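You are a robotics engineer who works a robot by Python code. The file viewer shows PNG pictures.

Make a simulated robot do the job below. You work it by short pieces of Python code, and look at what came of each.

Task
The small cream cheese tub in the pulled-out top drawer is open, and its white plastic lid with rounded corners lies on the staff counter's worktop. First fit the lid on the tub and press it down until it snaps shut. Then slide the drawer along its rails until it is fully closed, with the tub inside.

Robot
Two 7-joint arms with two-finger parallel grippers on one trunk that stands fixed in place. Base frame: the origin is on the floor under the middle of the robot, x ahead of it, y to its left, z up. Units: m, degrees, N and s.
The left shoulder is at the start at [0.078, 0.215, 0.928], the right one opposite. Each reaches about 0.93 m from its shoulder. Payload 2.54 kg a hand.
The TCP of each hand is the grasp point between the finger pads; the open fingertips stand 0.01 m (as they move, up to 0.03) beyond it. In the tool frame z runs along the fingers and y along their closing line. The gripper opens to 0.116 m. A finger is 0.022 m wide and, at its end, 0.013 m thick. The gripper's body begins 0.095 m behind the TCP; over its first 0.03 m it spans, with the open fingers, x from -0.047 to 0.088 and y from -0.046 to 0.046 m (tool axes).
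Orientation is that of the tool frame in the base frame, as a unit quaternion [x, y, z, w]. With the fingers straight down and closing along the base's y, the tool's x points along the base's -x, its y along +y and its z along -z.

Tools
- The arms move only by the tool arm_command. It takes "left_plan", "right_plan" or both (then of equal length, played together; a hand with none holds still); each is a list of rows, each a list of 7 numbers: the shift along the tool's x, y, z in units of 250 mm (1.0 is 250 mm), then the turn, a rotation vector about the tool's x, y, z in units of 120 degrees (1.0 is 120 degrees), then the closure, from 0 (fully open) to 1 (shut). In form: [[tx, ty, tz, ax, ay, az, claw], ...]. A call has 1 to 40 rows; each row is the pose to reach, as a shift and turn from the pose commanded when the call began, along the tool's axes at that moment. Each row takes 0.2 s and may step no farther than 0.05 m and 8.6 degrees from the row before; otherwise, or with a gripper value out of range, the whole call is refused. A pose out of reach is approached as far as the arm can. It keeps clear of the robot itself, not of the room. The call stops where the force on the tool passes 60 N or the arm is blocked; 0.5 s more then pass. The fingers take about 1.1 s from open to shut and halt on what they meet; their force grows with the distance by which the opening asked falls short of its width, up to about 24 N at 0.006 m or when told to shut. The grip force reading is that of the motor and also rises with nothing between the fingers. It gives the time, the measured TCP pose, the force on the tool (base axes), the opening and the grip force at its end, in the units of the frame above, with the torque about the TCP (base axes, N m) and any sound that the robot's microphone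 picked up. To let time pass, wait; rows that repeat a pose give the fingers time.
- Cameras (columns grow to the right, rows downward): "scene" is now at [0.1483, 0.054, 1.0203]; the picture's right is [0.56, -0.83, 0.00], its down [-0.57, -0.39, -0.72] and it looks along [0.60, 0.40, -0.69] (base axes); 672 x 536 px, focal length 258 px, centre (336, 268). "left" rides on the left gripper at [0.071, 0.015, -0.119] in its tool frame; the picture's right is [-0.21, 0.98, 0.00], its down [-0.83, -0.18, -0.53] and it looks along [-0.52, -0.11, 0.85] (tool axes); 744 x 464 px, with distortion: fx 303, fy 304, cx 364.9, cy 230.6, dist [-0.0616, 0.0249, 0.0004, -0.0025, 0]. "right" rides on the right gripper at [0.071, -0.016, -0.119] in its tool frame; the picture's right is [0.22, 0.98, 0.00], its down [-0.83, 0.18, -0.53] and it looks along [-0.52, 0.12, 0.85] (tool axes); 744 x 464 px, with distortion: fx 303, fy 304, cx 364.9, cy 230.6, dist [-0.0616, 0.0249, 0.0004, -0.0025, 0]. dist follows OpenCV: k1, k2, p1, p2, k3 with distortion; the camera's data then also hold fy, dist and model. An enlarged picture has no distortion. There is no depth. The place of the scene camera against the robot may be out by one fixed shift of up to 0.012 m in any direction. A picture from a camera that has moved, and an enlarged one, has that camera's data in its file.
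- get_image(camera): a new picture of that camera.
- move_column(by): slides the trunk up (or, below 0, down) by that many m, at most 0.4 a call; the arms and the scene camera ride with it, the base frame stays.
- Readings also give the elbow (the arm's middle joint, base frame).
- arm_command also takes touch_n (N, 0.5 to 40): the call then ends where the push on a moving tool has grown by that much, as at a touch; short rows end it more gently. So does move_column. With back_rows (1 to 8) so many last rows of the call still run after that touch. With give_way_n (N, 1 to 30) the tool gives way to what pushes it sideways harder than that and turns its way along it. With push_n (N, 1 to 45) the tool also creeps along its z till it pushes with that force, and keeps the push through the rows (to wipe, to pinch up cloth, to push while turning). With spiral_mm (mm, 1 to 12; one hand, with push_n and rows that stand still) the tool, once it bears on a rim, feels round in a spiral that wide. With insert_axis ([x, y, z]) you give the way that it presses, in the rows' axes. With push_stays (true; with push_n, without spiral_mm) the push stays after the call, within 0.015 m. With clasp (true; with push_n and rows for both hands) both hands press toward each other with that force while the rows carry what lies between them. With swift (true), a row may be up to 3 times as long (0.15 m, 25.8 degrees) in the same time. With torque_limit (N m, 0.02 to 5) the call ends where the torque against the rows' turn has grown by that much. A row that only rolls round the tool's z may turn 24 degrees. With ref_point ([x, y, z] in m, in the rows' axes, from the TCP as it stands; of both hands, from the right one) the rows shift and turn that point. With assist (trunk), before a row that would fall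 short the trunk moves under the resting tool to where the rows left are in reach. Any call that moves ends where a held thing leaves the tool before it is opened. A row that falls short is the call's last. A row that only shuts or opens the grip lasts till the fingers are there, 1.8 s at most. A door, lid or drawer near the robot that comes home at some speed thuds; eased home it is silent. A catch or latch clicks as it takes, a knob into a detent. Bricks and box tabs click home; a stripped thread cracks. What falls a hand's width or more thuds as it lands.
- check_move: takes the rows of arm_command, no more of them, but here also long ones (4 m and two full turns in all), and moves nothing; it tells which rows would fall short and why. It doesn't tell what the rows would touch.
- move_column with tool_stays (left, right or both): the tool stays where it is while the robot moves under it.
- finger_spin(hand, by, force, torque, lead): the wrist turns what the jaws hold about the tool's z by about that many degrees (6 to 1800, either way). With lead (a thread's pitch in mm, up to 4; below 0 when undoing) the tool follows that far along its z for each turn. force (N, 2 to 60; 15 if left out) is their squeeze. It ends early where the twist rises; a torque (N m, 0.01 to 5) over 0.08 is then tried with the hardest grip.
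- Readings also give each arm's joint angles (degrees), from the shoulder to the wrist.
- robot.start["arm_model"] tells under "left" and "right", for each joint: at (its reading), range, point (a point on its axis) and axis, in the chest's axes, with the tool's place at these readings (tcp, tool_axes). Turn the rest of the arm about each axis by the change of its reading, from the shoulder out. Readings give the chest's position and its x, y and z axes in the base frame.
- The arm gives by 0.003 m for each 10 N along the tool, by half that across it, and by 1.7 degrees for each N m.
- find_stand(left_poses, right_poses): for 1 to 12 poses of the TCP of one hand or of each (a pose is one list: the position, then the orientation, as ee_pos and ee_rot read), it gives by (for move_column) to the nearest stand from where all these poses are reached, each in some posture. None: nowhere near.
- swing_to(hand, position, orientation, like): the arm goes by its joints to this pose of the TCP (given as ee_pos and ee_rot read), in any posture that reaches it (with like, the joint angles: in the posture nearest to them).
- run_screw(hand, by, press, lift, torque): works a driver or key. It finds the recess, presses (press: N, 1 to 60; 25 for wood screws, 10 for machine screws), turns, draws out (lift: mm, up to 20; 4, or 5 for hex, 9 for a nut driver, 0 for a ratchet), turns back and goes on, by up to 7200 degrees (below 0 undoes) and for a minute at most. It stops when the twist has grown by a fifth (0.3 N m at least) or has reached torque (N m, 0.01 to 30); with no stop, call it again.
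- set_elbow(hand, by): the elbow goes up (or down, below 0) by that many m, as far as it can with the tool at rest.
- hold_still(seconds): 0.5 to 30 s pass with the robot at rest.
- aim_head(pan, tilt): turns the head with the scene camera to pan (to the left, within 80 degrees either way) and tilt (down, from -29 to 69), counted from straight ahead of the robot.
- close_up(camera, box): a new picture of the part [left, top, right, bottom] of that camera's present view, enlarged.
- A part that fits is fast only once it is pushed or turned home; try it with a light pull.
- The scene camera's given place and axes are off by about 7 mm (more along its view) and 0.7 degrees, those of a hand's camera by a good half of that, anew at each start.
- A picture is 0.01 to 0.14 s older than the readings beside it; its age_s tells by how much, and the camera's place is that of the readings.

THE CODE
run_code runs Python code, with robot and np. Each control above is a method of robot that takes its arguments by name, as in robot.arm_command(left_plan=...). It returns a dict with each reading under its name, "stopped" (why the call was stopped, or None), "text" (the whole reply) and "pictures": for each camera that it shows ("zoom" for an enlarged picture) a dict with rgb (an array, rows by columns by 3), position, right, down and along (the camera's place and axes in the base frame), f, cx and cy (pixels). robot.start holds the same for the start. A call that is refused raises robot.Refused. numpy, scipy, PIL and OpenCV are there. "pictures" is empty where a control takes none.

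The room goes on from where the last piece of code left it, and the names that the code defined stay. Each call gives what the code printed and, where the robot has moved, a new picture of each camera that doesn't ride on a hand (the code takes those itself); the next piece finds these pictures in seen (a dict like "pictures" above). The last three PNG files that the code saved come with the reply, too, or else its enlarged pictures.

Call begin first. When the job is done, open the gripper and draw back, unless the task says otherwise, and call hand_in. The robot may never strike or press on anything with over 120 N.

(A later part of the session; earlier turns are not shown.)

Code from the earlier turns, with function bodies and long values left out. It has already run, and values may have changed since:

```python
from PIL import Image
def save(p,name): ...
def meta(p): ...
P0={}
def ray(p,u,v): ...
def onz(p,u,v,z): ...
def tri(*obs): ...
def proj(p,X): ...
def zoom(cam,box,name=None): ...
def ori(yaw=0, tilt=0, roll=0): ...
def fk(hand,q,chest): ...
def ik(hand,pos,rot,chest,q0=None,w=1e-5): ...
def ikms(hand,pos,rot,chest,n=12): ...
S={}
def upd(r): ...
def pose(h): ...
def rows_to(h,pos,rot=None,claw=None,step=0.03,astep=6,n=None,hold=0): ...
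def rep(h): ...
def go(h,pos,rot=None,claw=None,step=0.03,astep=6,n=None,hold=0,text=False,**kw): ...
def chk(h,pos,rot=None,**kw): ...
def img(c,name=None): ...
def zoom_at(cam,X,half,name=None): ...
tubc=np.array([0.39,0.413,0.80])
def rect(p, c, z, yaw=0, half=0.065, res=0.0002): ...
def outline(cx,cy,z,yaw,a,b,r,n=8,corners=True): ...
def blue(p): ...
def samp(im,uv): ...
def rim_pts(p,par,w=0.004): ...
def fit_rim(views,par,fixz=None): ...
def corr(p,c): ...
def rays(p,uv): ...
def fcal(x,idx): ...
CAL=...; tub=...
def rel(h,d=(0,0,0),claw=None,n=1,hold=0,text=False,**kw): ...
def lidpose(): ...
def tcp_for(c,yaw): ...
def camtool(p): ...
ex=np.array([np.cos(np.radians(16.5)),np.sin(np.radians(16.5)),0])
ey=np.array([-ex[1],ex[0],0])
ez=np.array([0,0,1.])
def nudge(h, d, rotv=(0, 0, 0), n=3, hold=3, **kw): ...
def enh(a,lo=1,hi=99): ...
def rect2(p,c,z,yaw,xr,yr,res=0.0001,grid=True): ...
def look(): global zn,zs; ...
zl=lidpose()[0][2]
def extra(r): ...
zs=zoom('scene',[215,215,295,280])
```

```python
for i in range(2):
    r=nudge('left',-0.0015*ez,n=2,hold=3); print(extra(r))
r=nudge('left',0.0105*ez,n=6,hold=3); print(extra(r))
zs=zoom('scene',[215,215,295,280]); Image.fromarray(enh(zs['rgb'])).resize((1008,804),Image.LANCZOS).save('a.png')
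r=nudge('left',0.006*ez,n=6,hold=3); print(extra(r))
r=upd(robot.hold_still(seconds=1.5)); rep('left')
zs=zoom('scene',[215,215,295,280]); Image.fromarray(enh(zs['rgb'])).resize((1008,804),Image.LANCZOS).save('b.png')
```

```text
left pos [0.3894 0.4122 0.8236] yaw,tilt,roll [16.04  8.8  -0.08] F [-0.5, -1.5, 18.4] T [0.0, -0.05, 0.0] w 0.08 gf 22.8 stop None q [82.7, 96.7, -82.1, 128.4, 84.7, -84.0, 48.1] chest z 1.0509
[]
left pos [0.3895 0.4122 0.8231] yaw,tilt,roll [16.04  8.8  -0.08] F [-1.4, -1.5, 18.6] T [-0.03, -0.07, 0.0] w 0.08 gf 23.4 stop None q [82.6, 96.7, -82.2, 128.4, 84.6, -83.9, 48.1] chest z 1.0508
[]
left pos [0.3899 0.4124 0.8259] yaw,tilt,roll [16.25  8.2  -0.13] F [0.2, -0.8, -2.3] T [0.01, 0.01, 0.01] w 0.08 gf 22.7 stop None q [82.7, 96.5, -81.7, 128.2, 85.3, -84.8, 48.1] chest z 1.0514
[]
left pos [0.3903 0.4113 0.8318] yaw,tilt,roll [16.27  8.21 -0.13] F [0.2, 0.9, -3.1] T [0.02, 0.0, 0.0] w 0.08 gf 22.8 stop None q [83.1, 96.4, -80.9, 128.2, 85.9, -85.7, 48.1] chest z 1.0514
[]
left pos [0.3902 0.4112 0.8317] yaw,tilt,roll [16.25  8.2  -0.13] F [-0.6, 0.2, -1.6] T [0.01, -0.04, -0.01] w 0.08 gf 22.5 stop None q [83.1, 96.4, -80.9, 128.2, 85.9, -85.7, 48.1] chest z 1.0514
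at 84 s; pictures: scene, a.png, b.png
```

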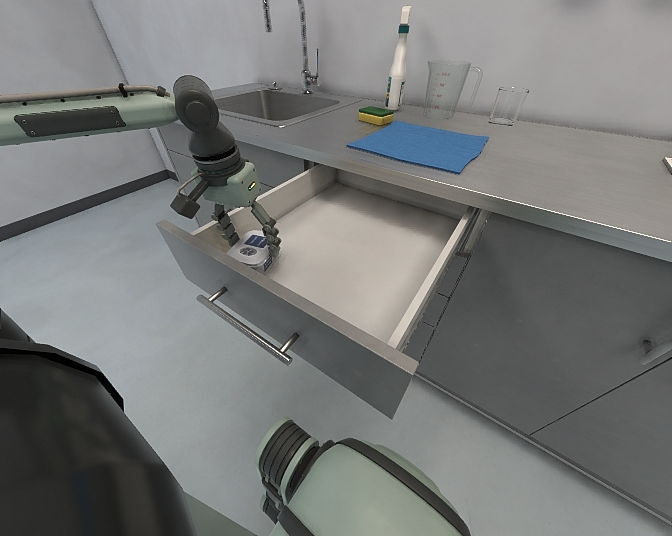

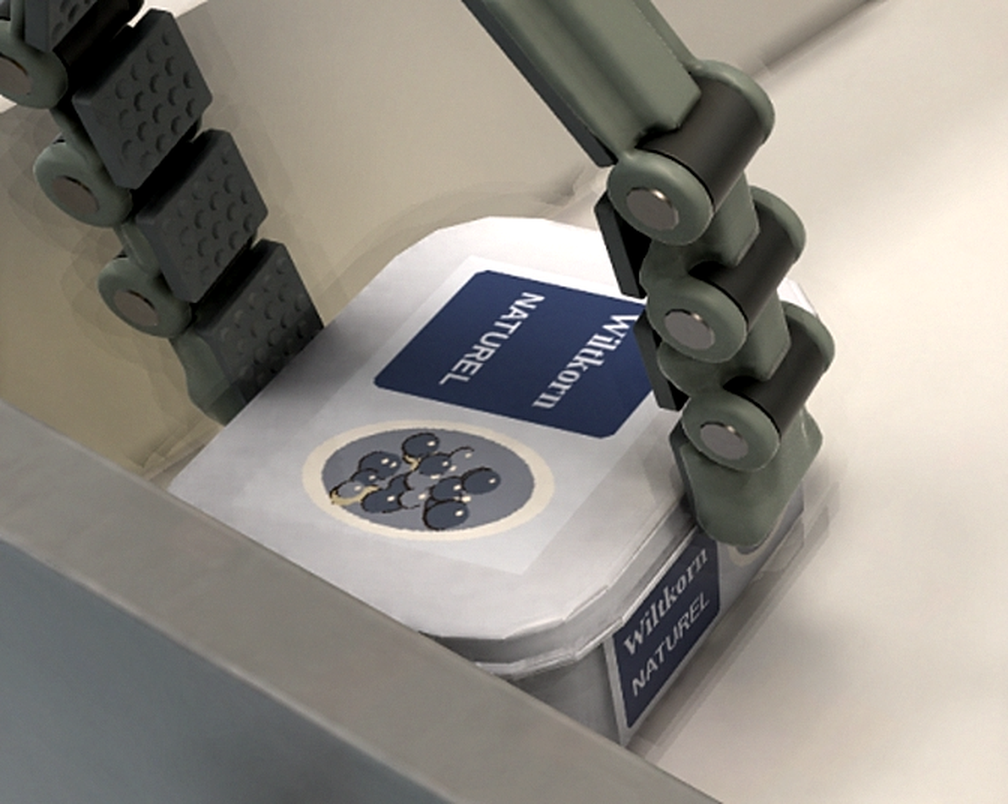

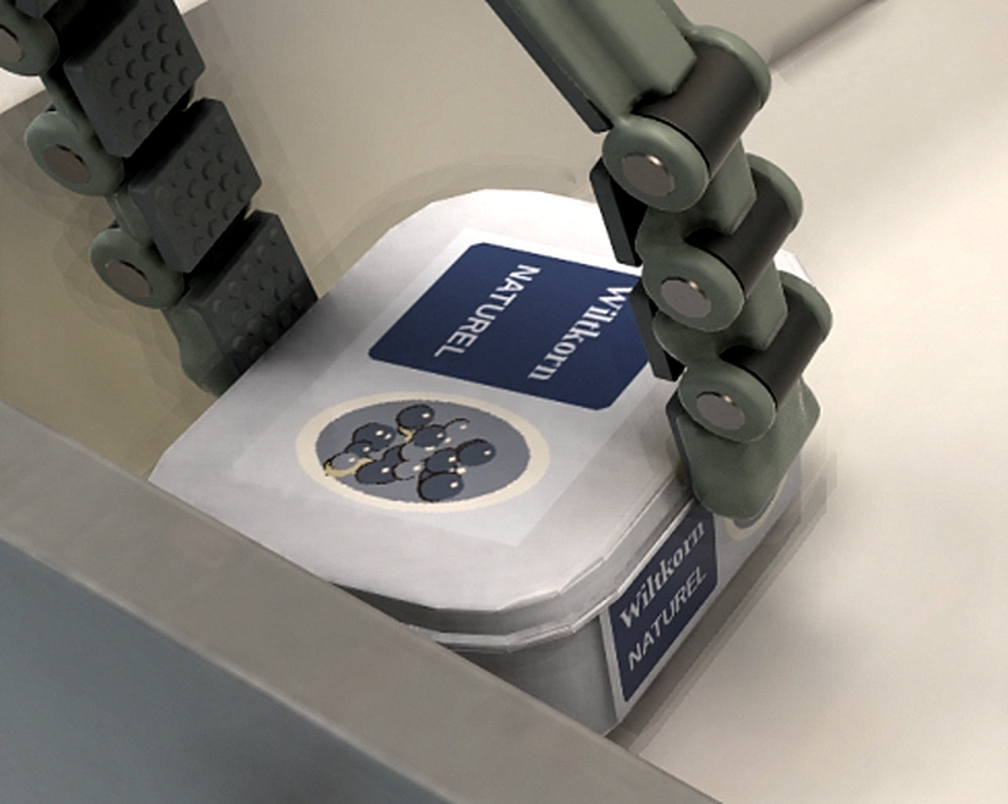

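```python
r=nudge('left',-0.0085*ez,n=9,hold=2,touch_n=4); print(extra(r))
```

```text
left pos [0.391  0.4109 0.826 ] yaw,tilt,roll [16.15  8.68 -0.07] F [0.2, -1.3, 0.5] T [-0.02, -0.03, 0.01] w 0.08 gf 22.2 stop stopped in row 10 (left hand): the force on the tool changed by as much as was asked; the commanded pose now lies on the row's line, as far along as the tool got q [82.3, 96.8, -81.5, 128.6, 84.9, -84.2, 48.2] chest z 1.0514
clock: 86.4
left_ee_pos: [0.391, 0.4109, 0.826]
left_ee_rot: [-0.14, 0.987, 0.01, 0.075]
left_force: [0.2, -1.3, 0.5]
left_torque: [-0.02, -0.03, 0.01]
left_gripper_width: 0.08
left_finger_force: 22.2
left_joint angles: [82.3, 96.8, -81.5, 128.6, 84.9, -84.2, 48.2]
left_elbow: [0.0588, 0.5651, 1.0583]
right_ee_pos: [0.3601, -0.2477, 1.1223]
right_ee_rot: [0.0, 1.0, 0.002, 0.0]
right_force: [-0.9, 0.3, -0.1]
right_torque: [-0.01, 0.0, 0.0]
right_gripper_width: 0.1161
right_finger_force: 0.0
right_joint angles: [140.7, 59.7, -94.1, 112.3, -48.7, 115.1, -118.6]
right_elbow: [0.2017, -0.5072, 1.1975]
left joints allow a turn about the tool's z of: [220.0, -120.0]
trunk travel left (down, up): [-0.288, 0.001]
chest position: [0.0486, 0.0006, 1.0514]
chest axes: [[1.0, 0.0, 0.0001], [0.0, 1.0, 0.0], [-0.0001, 0.0, 1.0]]
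head pan, tilt: [34.0, 43.8]
stopped in row 10 (left hand): the force on the tool changed by as much as was asked; the commanded pose now lies on the row's line, as far along as the tool got
["stopped in row 10 (left hand): the force on the tool changed by as much as was asked; the commanded pose now lies on the row's line, as far along as the tool got"]
at 86 s; pictures: scene
```

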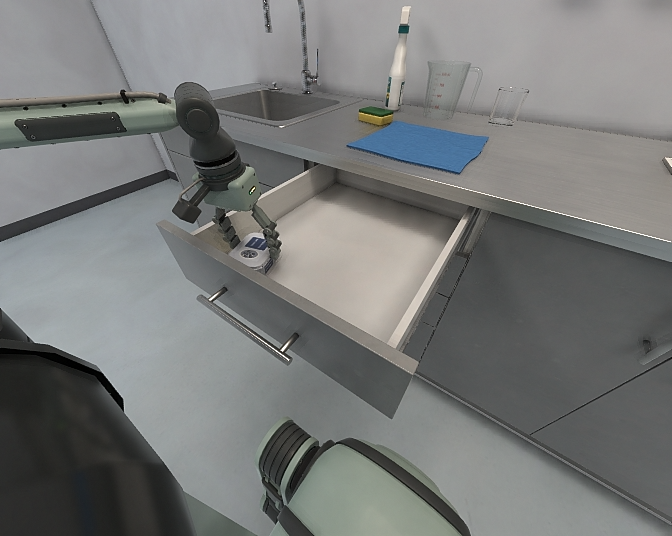

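```python
r=rel('left',claw=0.19,hold=4); print(extra(r))
r=nudge('left',0.04*ez,n=8,hold=0,touch_n=6); print(extra(r))
r=nudge('left',0.06*ez,n=4,hold=2); print(extra(r))
p,z=zoom_at('left',tubc+[0,0,0.008],0.06,'a.png')
zs=zoom('scene',[215,215,295,280]); Image.fromarray(enh(zs['rgb'])).resize((1008,804),Image.LANCZOS).save('b.png')
```

```text
left pos [0.39   0.4123 0.8258] yaw,tilt,roll [16.15  8.68 -0.07] F [-0.6, -0.1, -0.1] T [-0.04, -0.04, 0.01] w 0.094 gf 0.1 stop None q [82.3, 97.0, -81.4, 128.6, 85.0, -84.3, 48.1] chest z 1.0514
[]
left pos [0.3904 0.4124 0.8652] yaw,tilt,roll [16.04  8.68 -0.06] F [0.4, 0.0, -0.6] T [0.0, 0.0, 0.03] w 0.094 gf 0.1 stop None q [85.0, 96.2, -76.4, 127.9, 89.4, -90.5, 47.8] chest z 1.0514
[]
left pos [0.3896 0.4127 0.9262] yaw,tilt,roll [16.15  8.68 -0.07] F [-0.4, -0.4, 0.0] T [0.02, -0.04, -0.03] w 0.094 gf 0.1 stop None q [89.1, 93.7, -68.8, 125.4, 95.5, -100.6, 47.9] chest z 1.0514
[]
at 92 s; pictures: scene, a.png, b.png
```

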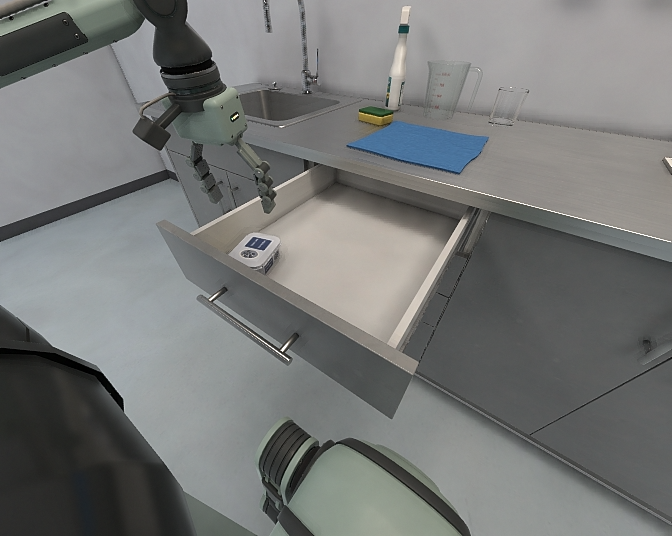

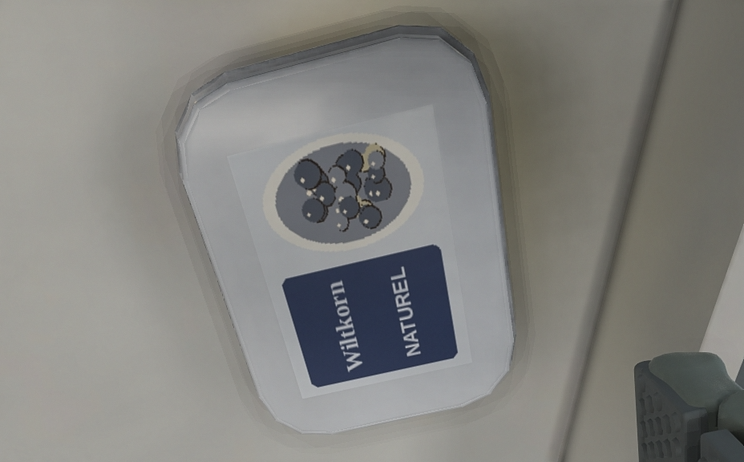

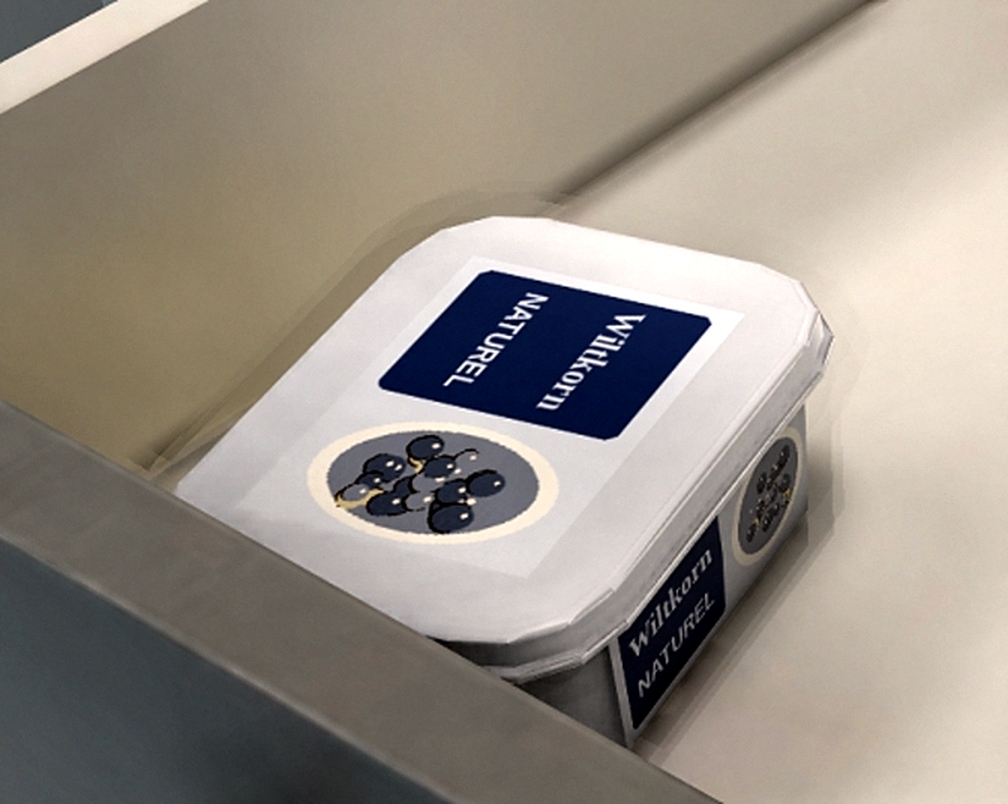

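```python
pl=corr(P0['left'],CAL)
print('worktop edge',[onz(pl,*uv,0.909) for uv in [(220,346),(400,319),(560,294)]])
print([onz(P0['right'],*uv,0.909) for uv in [(170,303),(400,335)]])
print('drawer top',[onz(pl,*uv,0.877) for uv in [(70,144),(447,46),(448,63),(79,156)]])
print('handle',[onz(pl,*uv,0.809) for uv in [(180,77),(318,41)]])
sc=img('scene'); 
z=zoom('scene',[400,170,560,298],'a.png')
ch=np.array(S['chest position'])
for dz in [0,-0.06,-0.12]:
  for y in [0.30,0.36,0.42]:
    q=np.array(S['left_joint angles']); out=[]
    for pos,t in [([0.27,y,0.94],8),([0.27,y,0.87],8),([0.37,y,0.87],20),([0.47,y,0.865],35),([0.57,y,0.86],50),([0.67,y,0.86],55)]:
        q,e=ik('left',np.array(pos),ori(0,t),ch+[0,0,dz],q); out.append((round(float(e),3),q.round(0).astype(int).tolist()))
    print(dz,y,out)
```

```text
worktop edge [array([0.6684, 0.094 , 0.909 ]), array([0.6651, 0.4239, 0.909 ]), array([0.6669, 0.6847, 0.909 ])]
[array([ 0.6702, -0.2058,  0.909 ]), array([0.6642, 0.1726, 0.909 ])]
drawer top [array([0.2934, 0.0549, 0.877 ]), array([0.2906, 0.5379, 0.877 ]), array([0.3075, 0.5375, 0.877 ]), array([0.3097, 0.0552, 0.877 ])]
handle [array([0.2522, 0.1977, 0.809 ]), array([0.254 , 0.3925, 0.809 ])]
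0 0.3 [(0.028, [126, 93, -91, 144, 115, -108, 55]), (0.051, [108, 97, -91, 144, 102, -97, 48]), (0.016, [102, 91, -91, 144, 85, -85, 53]), (0.0, [97, 86, -96, 141, 62, -71, 59]), (0.0, [90, 79, -98, 131, 39, -58, 68]), (0.0, [89, 67, -98, 114, 35, -50, 69])]
0 0.36 [(0.004, [126, 106, -89, 144, 110, -112, 42]), (0.024, [109, 111, -92, 144, 98, -99, 34]), (0.0, [108, 103, -96, 143, 83, -84, 40]), (0.0, [104, 96, -102, 136, 66, -66, 45]), (0.0, [98, 86, -106, 127, 45, -49, 58]), (0.0, [97, 73, -107, 110, 40, -41, 63])]
0 0.42 [(0.0, [97, 115, -67, 138, 107, -104, 25]), (0.0, [90, 121, -78, 142, 97, -90, 22]), (0.0, [90, 110, -81, 136, 87, -78, 27]), (0.0, [87, 102, -87, 130, 73, -60, 33]), (0.0, [84, 92, -91, 121, 53, -42, 45]), (0.0, [83, 78, -91, 105, 49, -37, 48])]
-0.06 0.3 [(0.0, [103, 89, -54, 143, 125, -113, 62]), (0.033, [124, 94, -91, 144, 114, -107, 54]), (0.003, [116, 90, -91, 144, 95, -93, 54]), (0.0, [112, 85, -97, 139, 73, -77, 56]), (0.0, [101, 79, -97, 131, 51, -62, 63]), (0.0, [99, 68, -100, 114, 45, -53, 64])]
-0.06 0.36 [(0.0, [101, 100, -55, 139, 120, -114, 45]), (0.008, [125, 107, -90, 144, 108, -111, 41]), (0.0, [122, 100, -96, 140, 93, -95, 40]), (0.0, [118, 94, -103, 135, 76, -76, 42]), (0.0, [100, 87, -96, 127, 56, -56, 51]), (0.0, [98, 74, -99, 111, 50, -48, 54])]
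-0.06 0.42 [(0.0, [100, 108, -58, 132, 114, -115, 29]), (0.0, [105, 115, -75, 139, 104, -106, 25]), (0.0, [103, 106, -80, 133, 94, -91, 27]), (0.0, [101, 100, -87, 129, 80, -71, 30]), (0.0, [97, 93, -94, 121, 63, -51, 38]), (0.0, [97, 79, -97, 106, 58, -42, 42])]
-0.12 0.3 [(0.0, [164, 82, -108, 135, 132, -115, 62]), (0.003, [140, 90, -93, 144, 124, -112, 61]), (0.0, [135, 85, -98, 139, 104, -99, 55]), (0.0, [128, 82, -103, 136, 84, -83, 54]), (0.0, [123, 77, -110, 129, 62, -65, 59]), (0.0, [121, 65, -116, 113, 56, -53, 63])]
-0.12 0.36 [(0.0, [55, 103, -5, 131, 128, -114, 43]), (0.0, [65, 114, -29, 140, 122, -98, 35]), (0.0, [60, 100, -28, 135, 105, -93, 40]), (0.0, [57, 92, -31, 131, 85, -82, 41]), (0.0, [53, 82, -35, 125, 63, -69, 43]), (0.0, [55, 65, -36, 110, 52, -69, 36])]
-0.12 0.42 [(0.0, [71, 109, -25, 125, 122, -115, 28]), (0.0, [75, 117, -43, 133, 116, -101, 23]), (0.0, [72, 107, -44, 129, 104, -91, 27]), (0.0, [70, 100, -48, 126, 89, -75, 29]), (0.0, [66, 91, -52, 120, 71, -58, 34]), (0.0, [66, 76, -52, 105, 62, -57, 31])]
at 92 s; pictures: a.png
```

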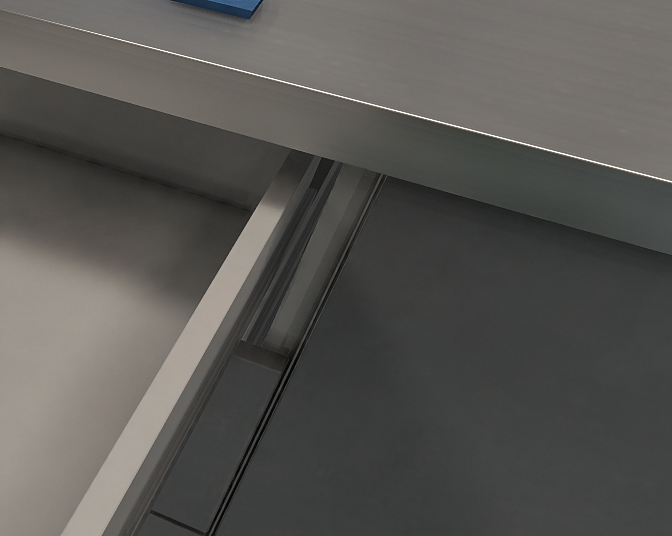

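```python
go('left',[0.385,0.42,0.95],ori(5,8),claw=1.0,hold=4)
chk('left',[0.258,0.425,0.95],ori(0,8))
t=robot.check_move(left_plan=rows_to('left',[0.258,0.425,0.95],ori(0,8)))['text']
if 'every row' in t:
    go('left',[0.258,0.425,0.95],ori(0,8),step=0.02,hold=1)
    chk('left',[0.258,0.425,0.872],ori(0,8))
p=img('left','a.png')
```

```text
left pos [0.3847 0.4204 0.9499] yaw,tilt,roll [ 4.85  7.79 -0.33] F [0.5, 0.0, -0.2] T [0.0, -0.01, 0.0] w 0.0 gf 17.9 stop None q [90.6, 94.0, -66.0, 122.6, 99.3, -104.0, 34.5] chest z 1.0514
every row is in reach
left pos [0.2602 0.4222 0.9508] yaw,tilt,roll [0.1  8.26 0.22] F [0.1, 0.8, 0.2] T [-0.04, -0.01, 0.01] w 0.0 gf 19.3 stop None q [90.4, 118.0, -59.8, 137.6, 109.6, -102.6, 22.9] chest z 1.0482
every row is in reach
at 95 s; pictures: scene, a.png
```

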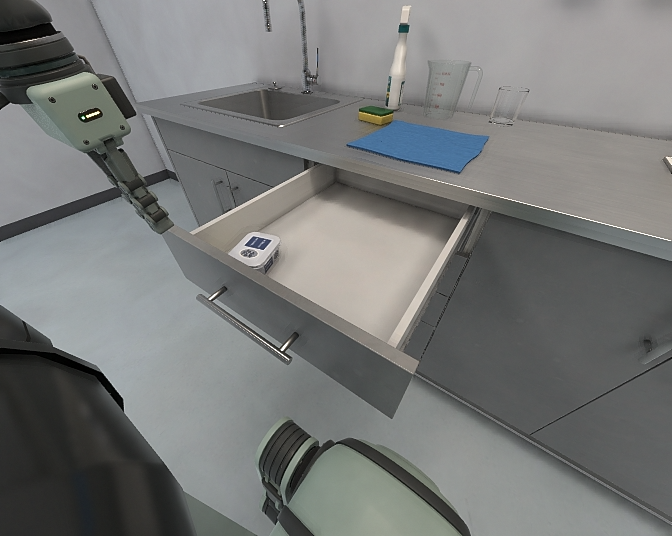

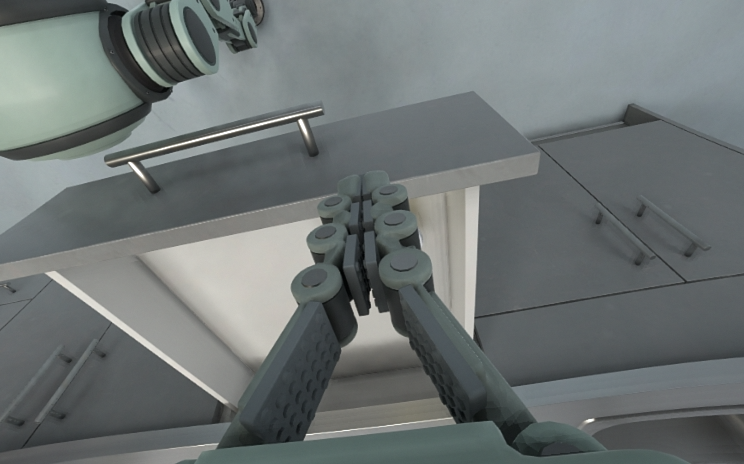

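```python
r=go('left',[0.259,0.425,0.875],ori(0,8),step=0.01,touch_n=5); print(extra(r))
if not r['stopped']:
    r=go('left',[0.31,0.425,0.875],ori(0,12),step=0.004,touch_n=20); print(extra(r))
p=img('left','a.png')
```

```text
left pos [0.2578 0.4258 0.8732] yaw,tilt,roll [ 0.12  7.68 -0.01] F [0.1, 0.2, -0.3] T [-0.02, 0.01, -0.01] w 0.0 gf 19.4 stop None q [86.2, 123.9, -74.5, 141.9, 98.6, -88.6, 18.9] chest z 1.0482
[]
left pos [0.3088 0.4248 0.8751] yaw,tilt,roll [-0.13 11.71  0.13] F [-3.1, 0.5, 0.3] T [0.04, 0.09, -0.01] w 0.0 gf 18.6 stop None q [84.9, 115.9, -73.3, 137.9, 95.8, -85.7, 22.8] chest z 1.0457
[]
at 102 s; pictures: scene, a.png
```

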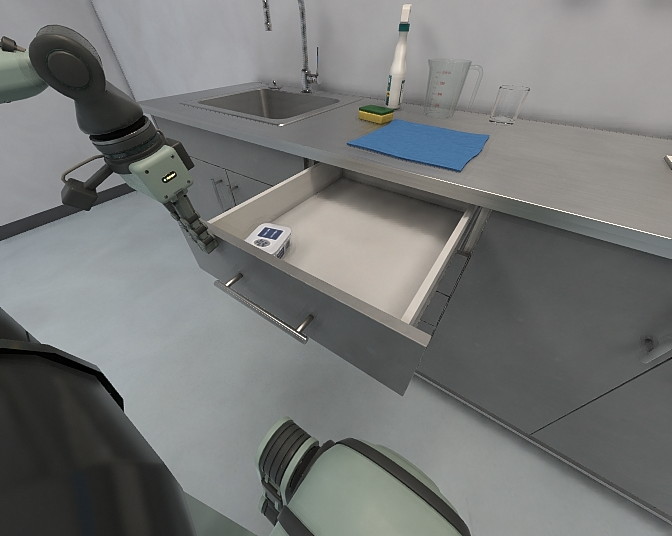

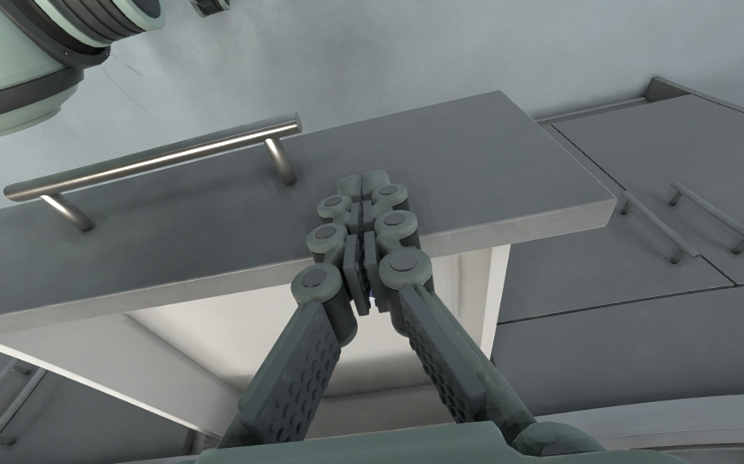

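```python
chk('left',[0.47,0.425,0.862],ori(0,38))
r=go('left',[0.47,0.425,0.862],ori(0,38),step=0.005,touch_n=15); print(extra(r))
p=img('left','a.png')
```

```text
every row is in reach
left pos [0.4693 0.4267 0.8644] yaw,tilt,roll [-0.23 38.07 -0.04] F [-2.0, -0.6, 0.0] T [0.0, 0.07, 0.0] w 0.0 gf 17.8 stop None q [81.6, 104.4, -81.7, 130.5, 72.4, -55.1, 32.3] chest z 1.0434
[]
at 109 s; pictures: scene, a.png
```

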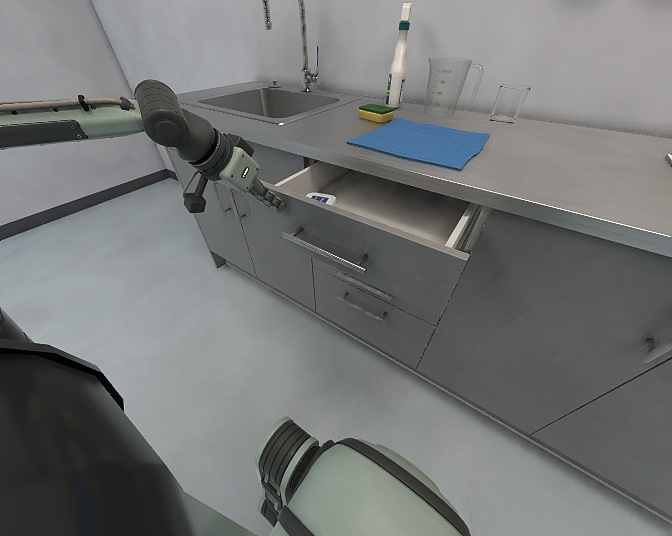

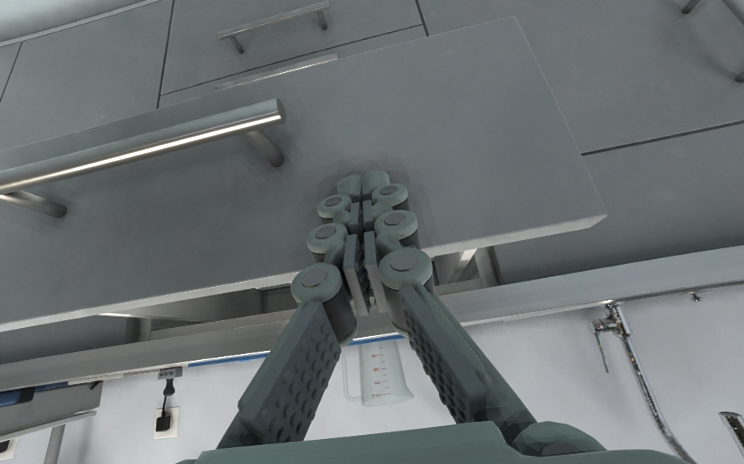

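```python
zs=zoom('scene',[285,170,365,234],'b.png')
chk('left',[0.60,0.425,0.845],ori(0,60))
r=go('left',[0.60,0.425,0.845],ori(0,60),step=0.005,touch_n=15); print(extra(r))
p=img('left','a.png')
```

```text
every row is in reach
left pos [0.6001 0.4239 0.8481] yaw,tilt,roll [ 0.52 60.41 -0.43] F [-3.3, 0.2, 1.2] T [-0.02, 0.01, 0.02] w 0.0 gf 18.0 stop None q [75.5, 90.3, -89.8, 118.0, 30.6, -31.3, 63.4] chest z 1.0435
[]
at 115 s; pictures: scene, b.png, a.png
```

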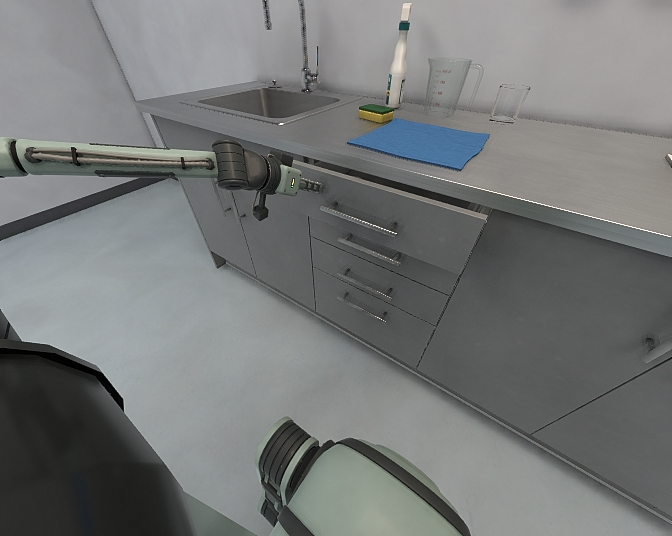

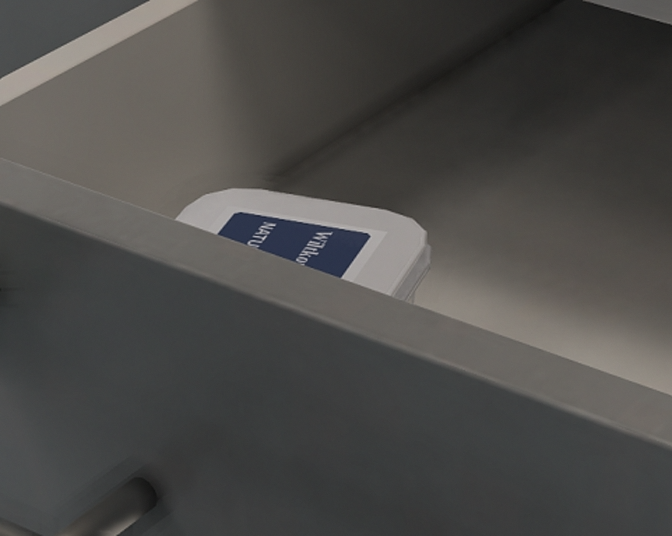

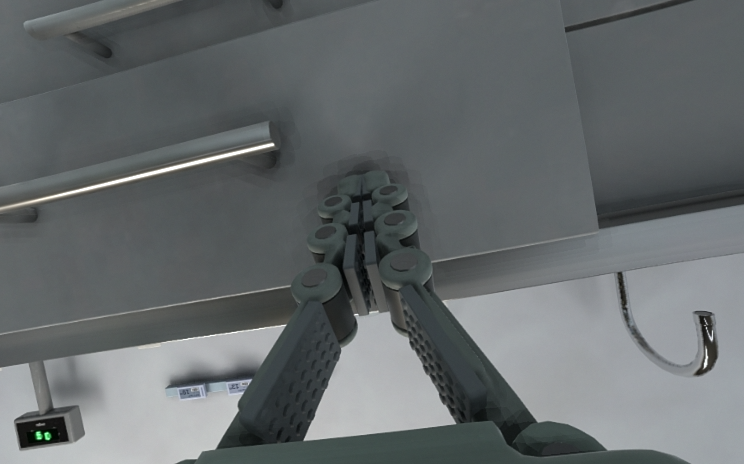

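```python
r=go('left',[0.68,0.425,0.846],ori(0,60),step=0.0025,touch_n=10); print(extra(r))
p=img('left','a.png')
zs=zoom('scene',[400,180,520,276],'b.png')
```

```text
left pos [0.6796 0.426  0.8426] yaw,tilt,roll [ 0.05 60.1   0.37] F [-2.8, -0.9, 0.4] T [-0.01, 0.01, -0.05] w 0.0 gf 18.6 stop None q [75.9, 77.7, -88.7, 103.2, 35.1, -30.8, 58.6] chest z 1.053
['heard: click']
at 122 s; pictures: scene, a.png, b.png
```

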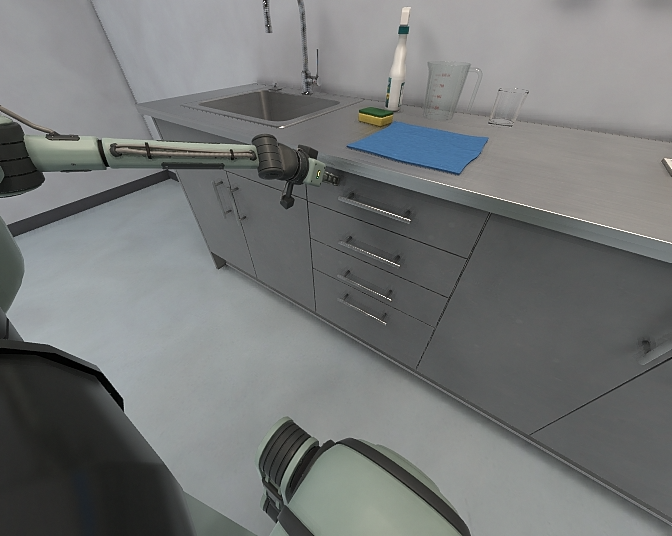

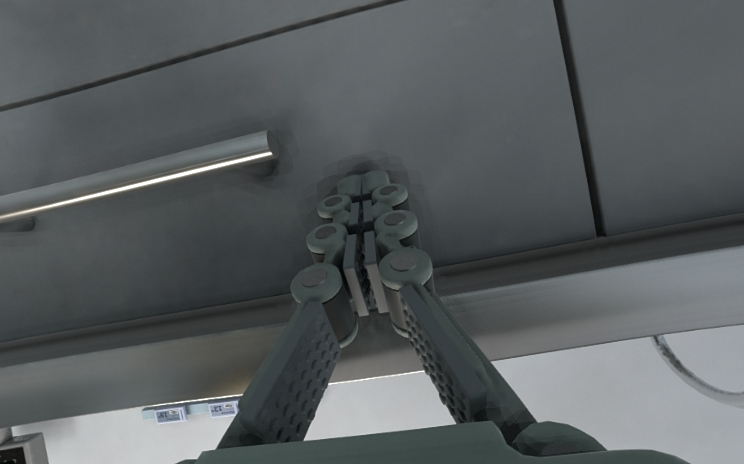

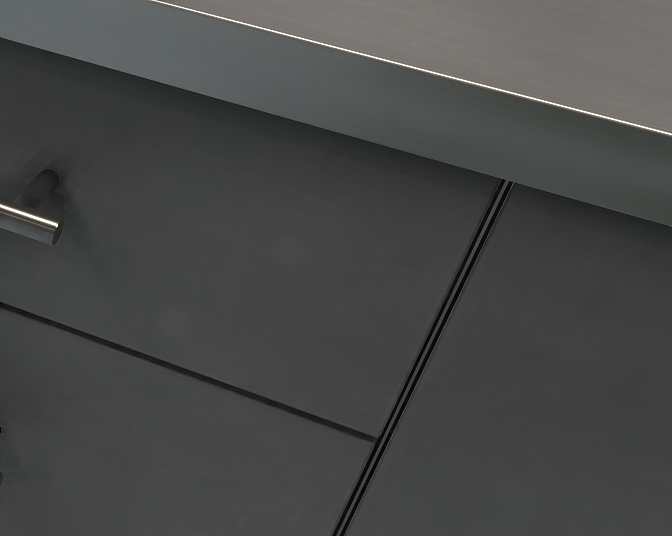

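```python
for i in range(5):
    r=nudge('left',[0.0012,0,0],n=2,hold=2); print(extra(r))
    if S['left_force'][0]<-10: break
```

```text
left pos [0.6811 0.4256 0.8431] yaw,tilt,roll [-0.03 60.16  0.28] F [-4.1, -0.6, 0.5] T [-0.03, 0.0, -0.03] w 0.0 gf 18.1 stop None q [75.8, 77.6, -88.7, 103.0, 35.0, -30.6, 58.6] chest z 1.053
[]
left pos [0.6811 0.4256 0.8431] yaw,tilt,roll [ 0.25 60.16  0.25] F [-7.4, 0.7, 0.5] T [-0.02, 0.0, 0.0] w 0.0 gf 17.9 stop None q [75.8, 77.5, -88.6, 103.0, 35.0, -30.8, 58.6] chest z 1.053
[]
left pos [0.6812 0.4257 0.8433] yaw,tilt,roll [-0.03 59.84  0.28] F [-10.0, -0.1, 1.0] T [-0.05, -0.04, 0.0] w 0.0 gf 18.6 stop None q [76.1, 77.5, -88.8, 102.8, 36.3, -30.7, 57.3] chest z 1.0536
[]
left pos [0.6812 0.4257 0.8433] yaw,tilt,roll [-0.23 59.84  0.4 ] F [-13.1, 0.4, 1.7] T [-0.04, 0.02, -0.02] w 0.0 gf 18.2 stop None q [76.1, 77.5, -88.8, 102.7, 36.5, -30.6, 57.1] chest z 1.0536
[]
at 125 s; pictures: scene
```

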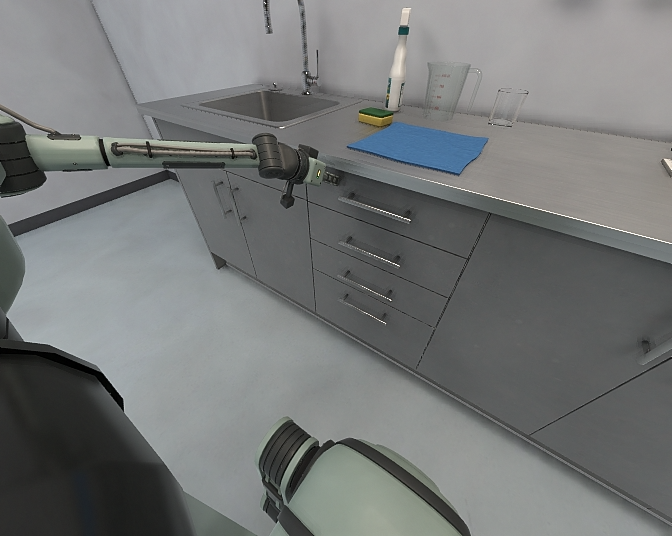

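```python
r=nudge('left',[-0.03,0,0],n=6,hold=0); print(extra(r))
r=go('left',[0.52,0.43,0.90],ori(0,50),step=0.02); print(extra(r))
r=rel('left',claw=0.0,hold=3); print(extra(r))
r=upd(robot.hold_still(seconds=3)); print(extra(r)); rep('left')
p=img('left','a.png')
zs=zoom('scene',[290,150,510,326],'b.png')
```

```text
left pos [0.6567 0.4248 0.8437] yaw,tilt,roll [-0.15 60.    0.48] F [-0.7, -0.3, 0.5] T [-0.01, -0.02, -0.01] w 0.0 gf 19.6 stop None q [74.6, 81.4, -88.0, 107.7, 33.8, -31.0, 59.8] chest z 1.0517
[]
left pos [0.5195 0.4326 0.9009] yaw,tilt,roll [-0.24 50.05  0.24] F [0.0, 0.0, -1.1] T [0.02, 0.03, -0.03] w 0.0 gf 19.7 stop None q [79.3, 102.2, -80.6, 127.8, 62.6, -44.4, 38.2] chest z 1.0496
[]
left pos [0.5198 0.4325 0.901 ] yaw,tilt,roll [-0.41 49.69  0.06] F [0.2, 0.7, -0.4] T [0.05, -0.04, 0.0] w 0.1159 gf 0.0 stop None q [79.2, 102.1, -80.3, 127.6, 63.1, -44.6, 37.9] chest z 1.0496
[]
[]
left pos [0.5198 0.4325 0.901 ] yaw,tilt,roll [-0.41 49.69  0.06] F [0.0, -0.4, 0.4] T [-0.01, 0.02, 0.0] w 0.1159 gf 0.2 stop None q [79.2, 102.1, -80.3, 127.6, 63.1, -44.6, 37.9] chest z 1.0496
at 134 s; pictures: scene, a.png, b.png
```

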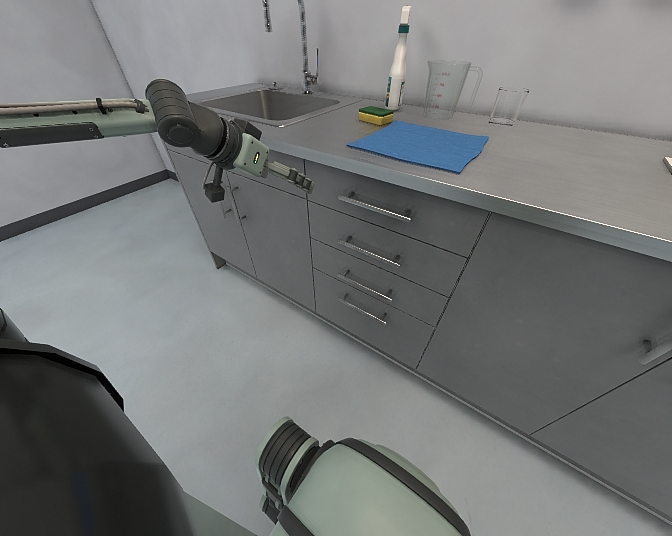

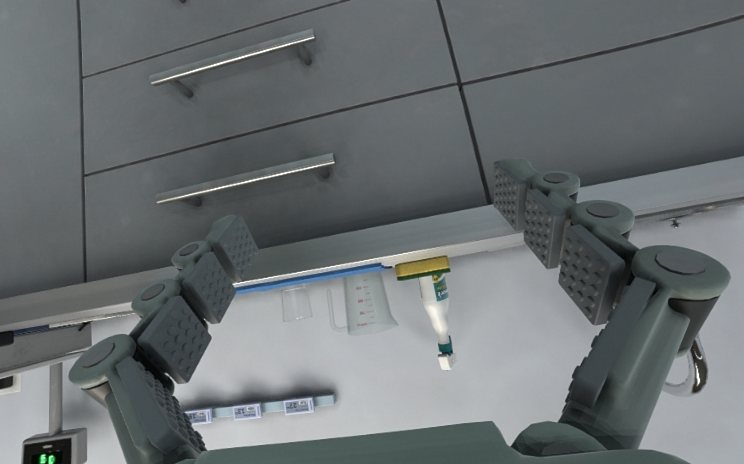

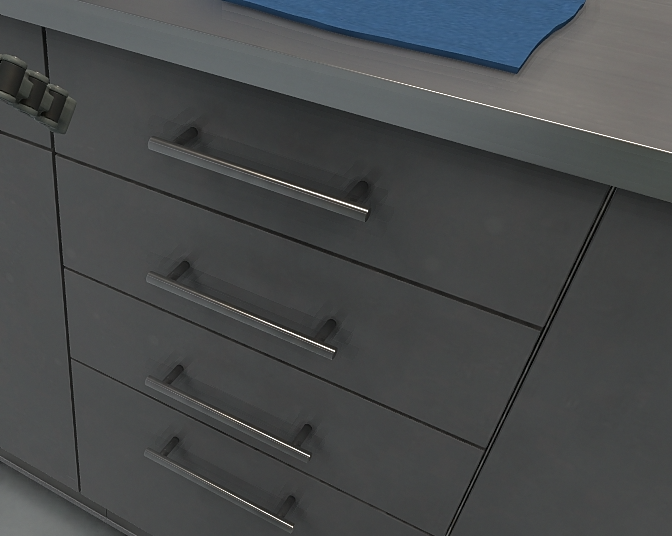

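Request:
hand_in()

```text
Handed in.
```

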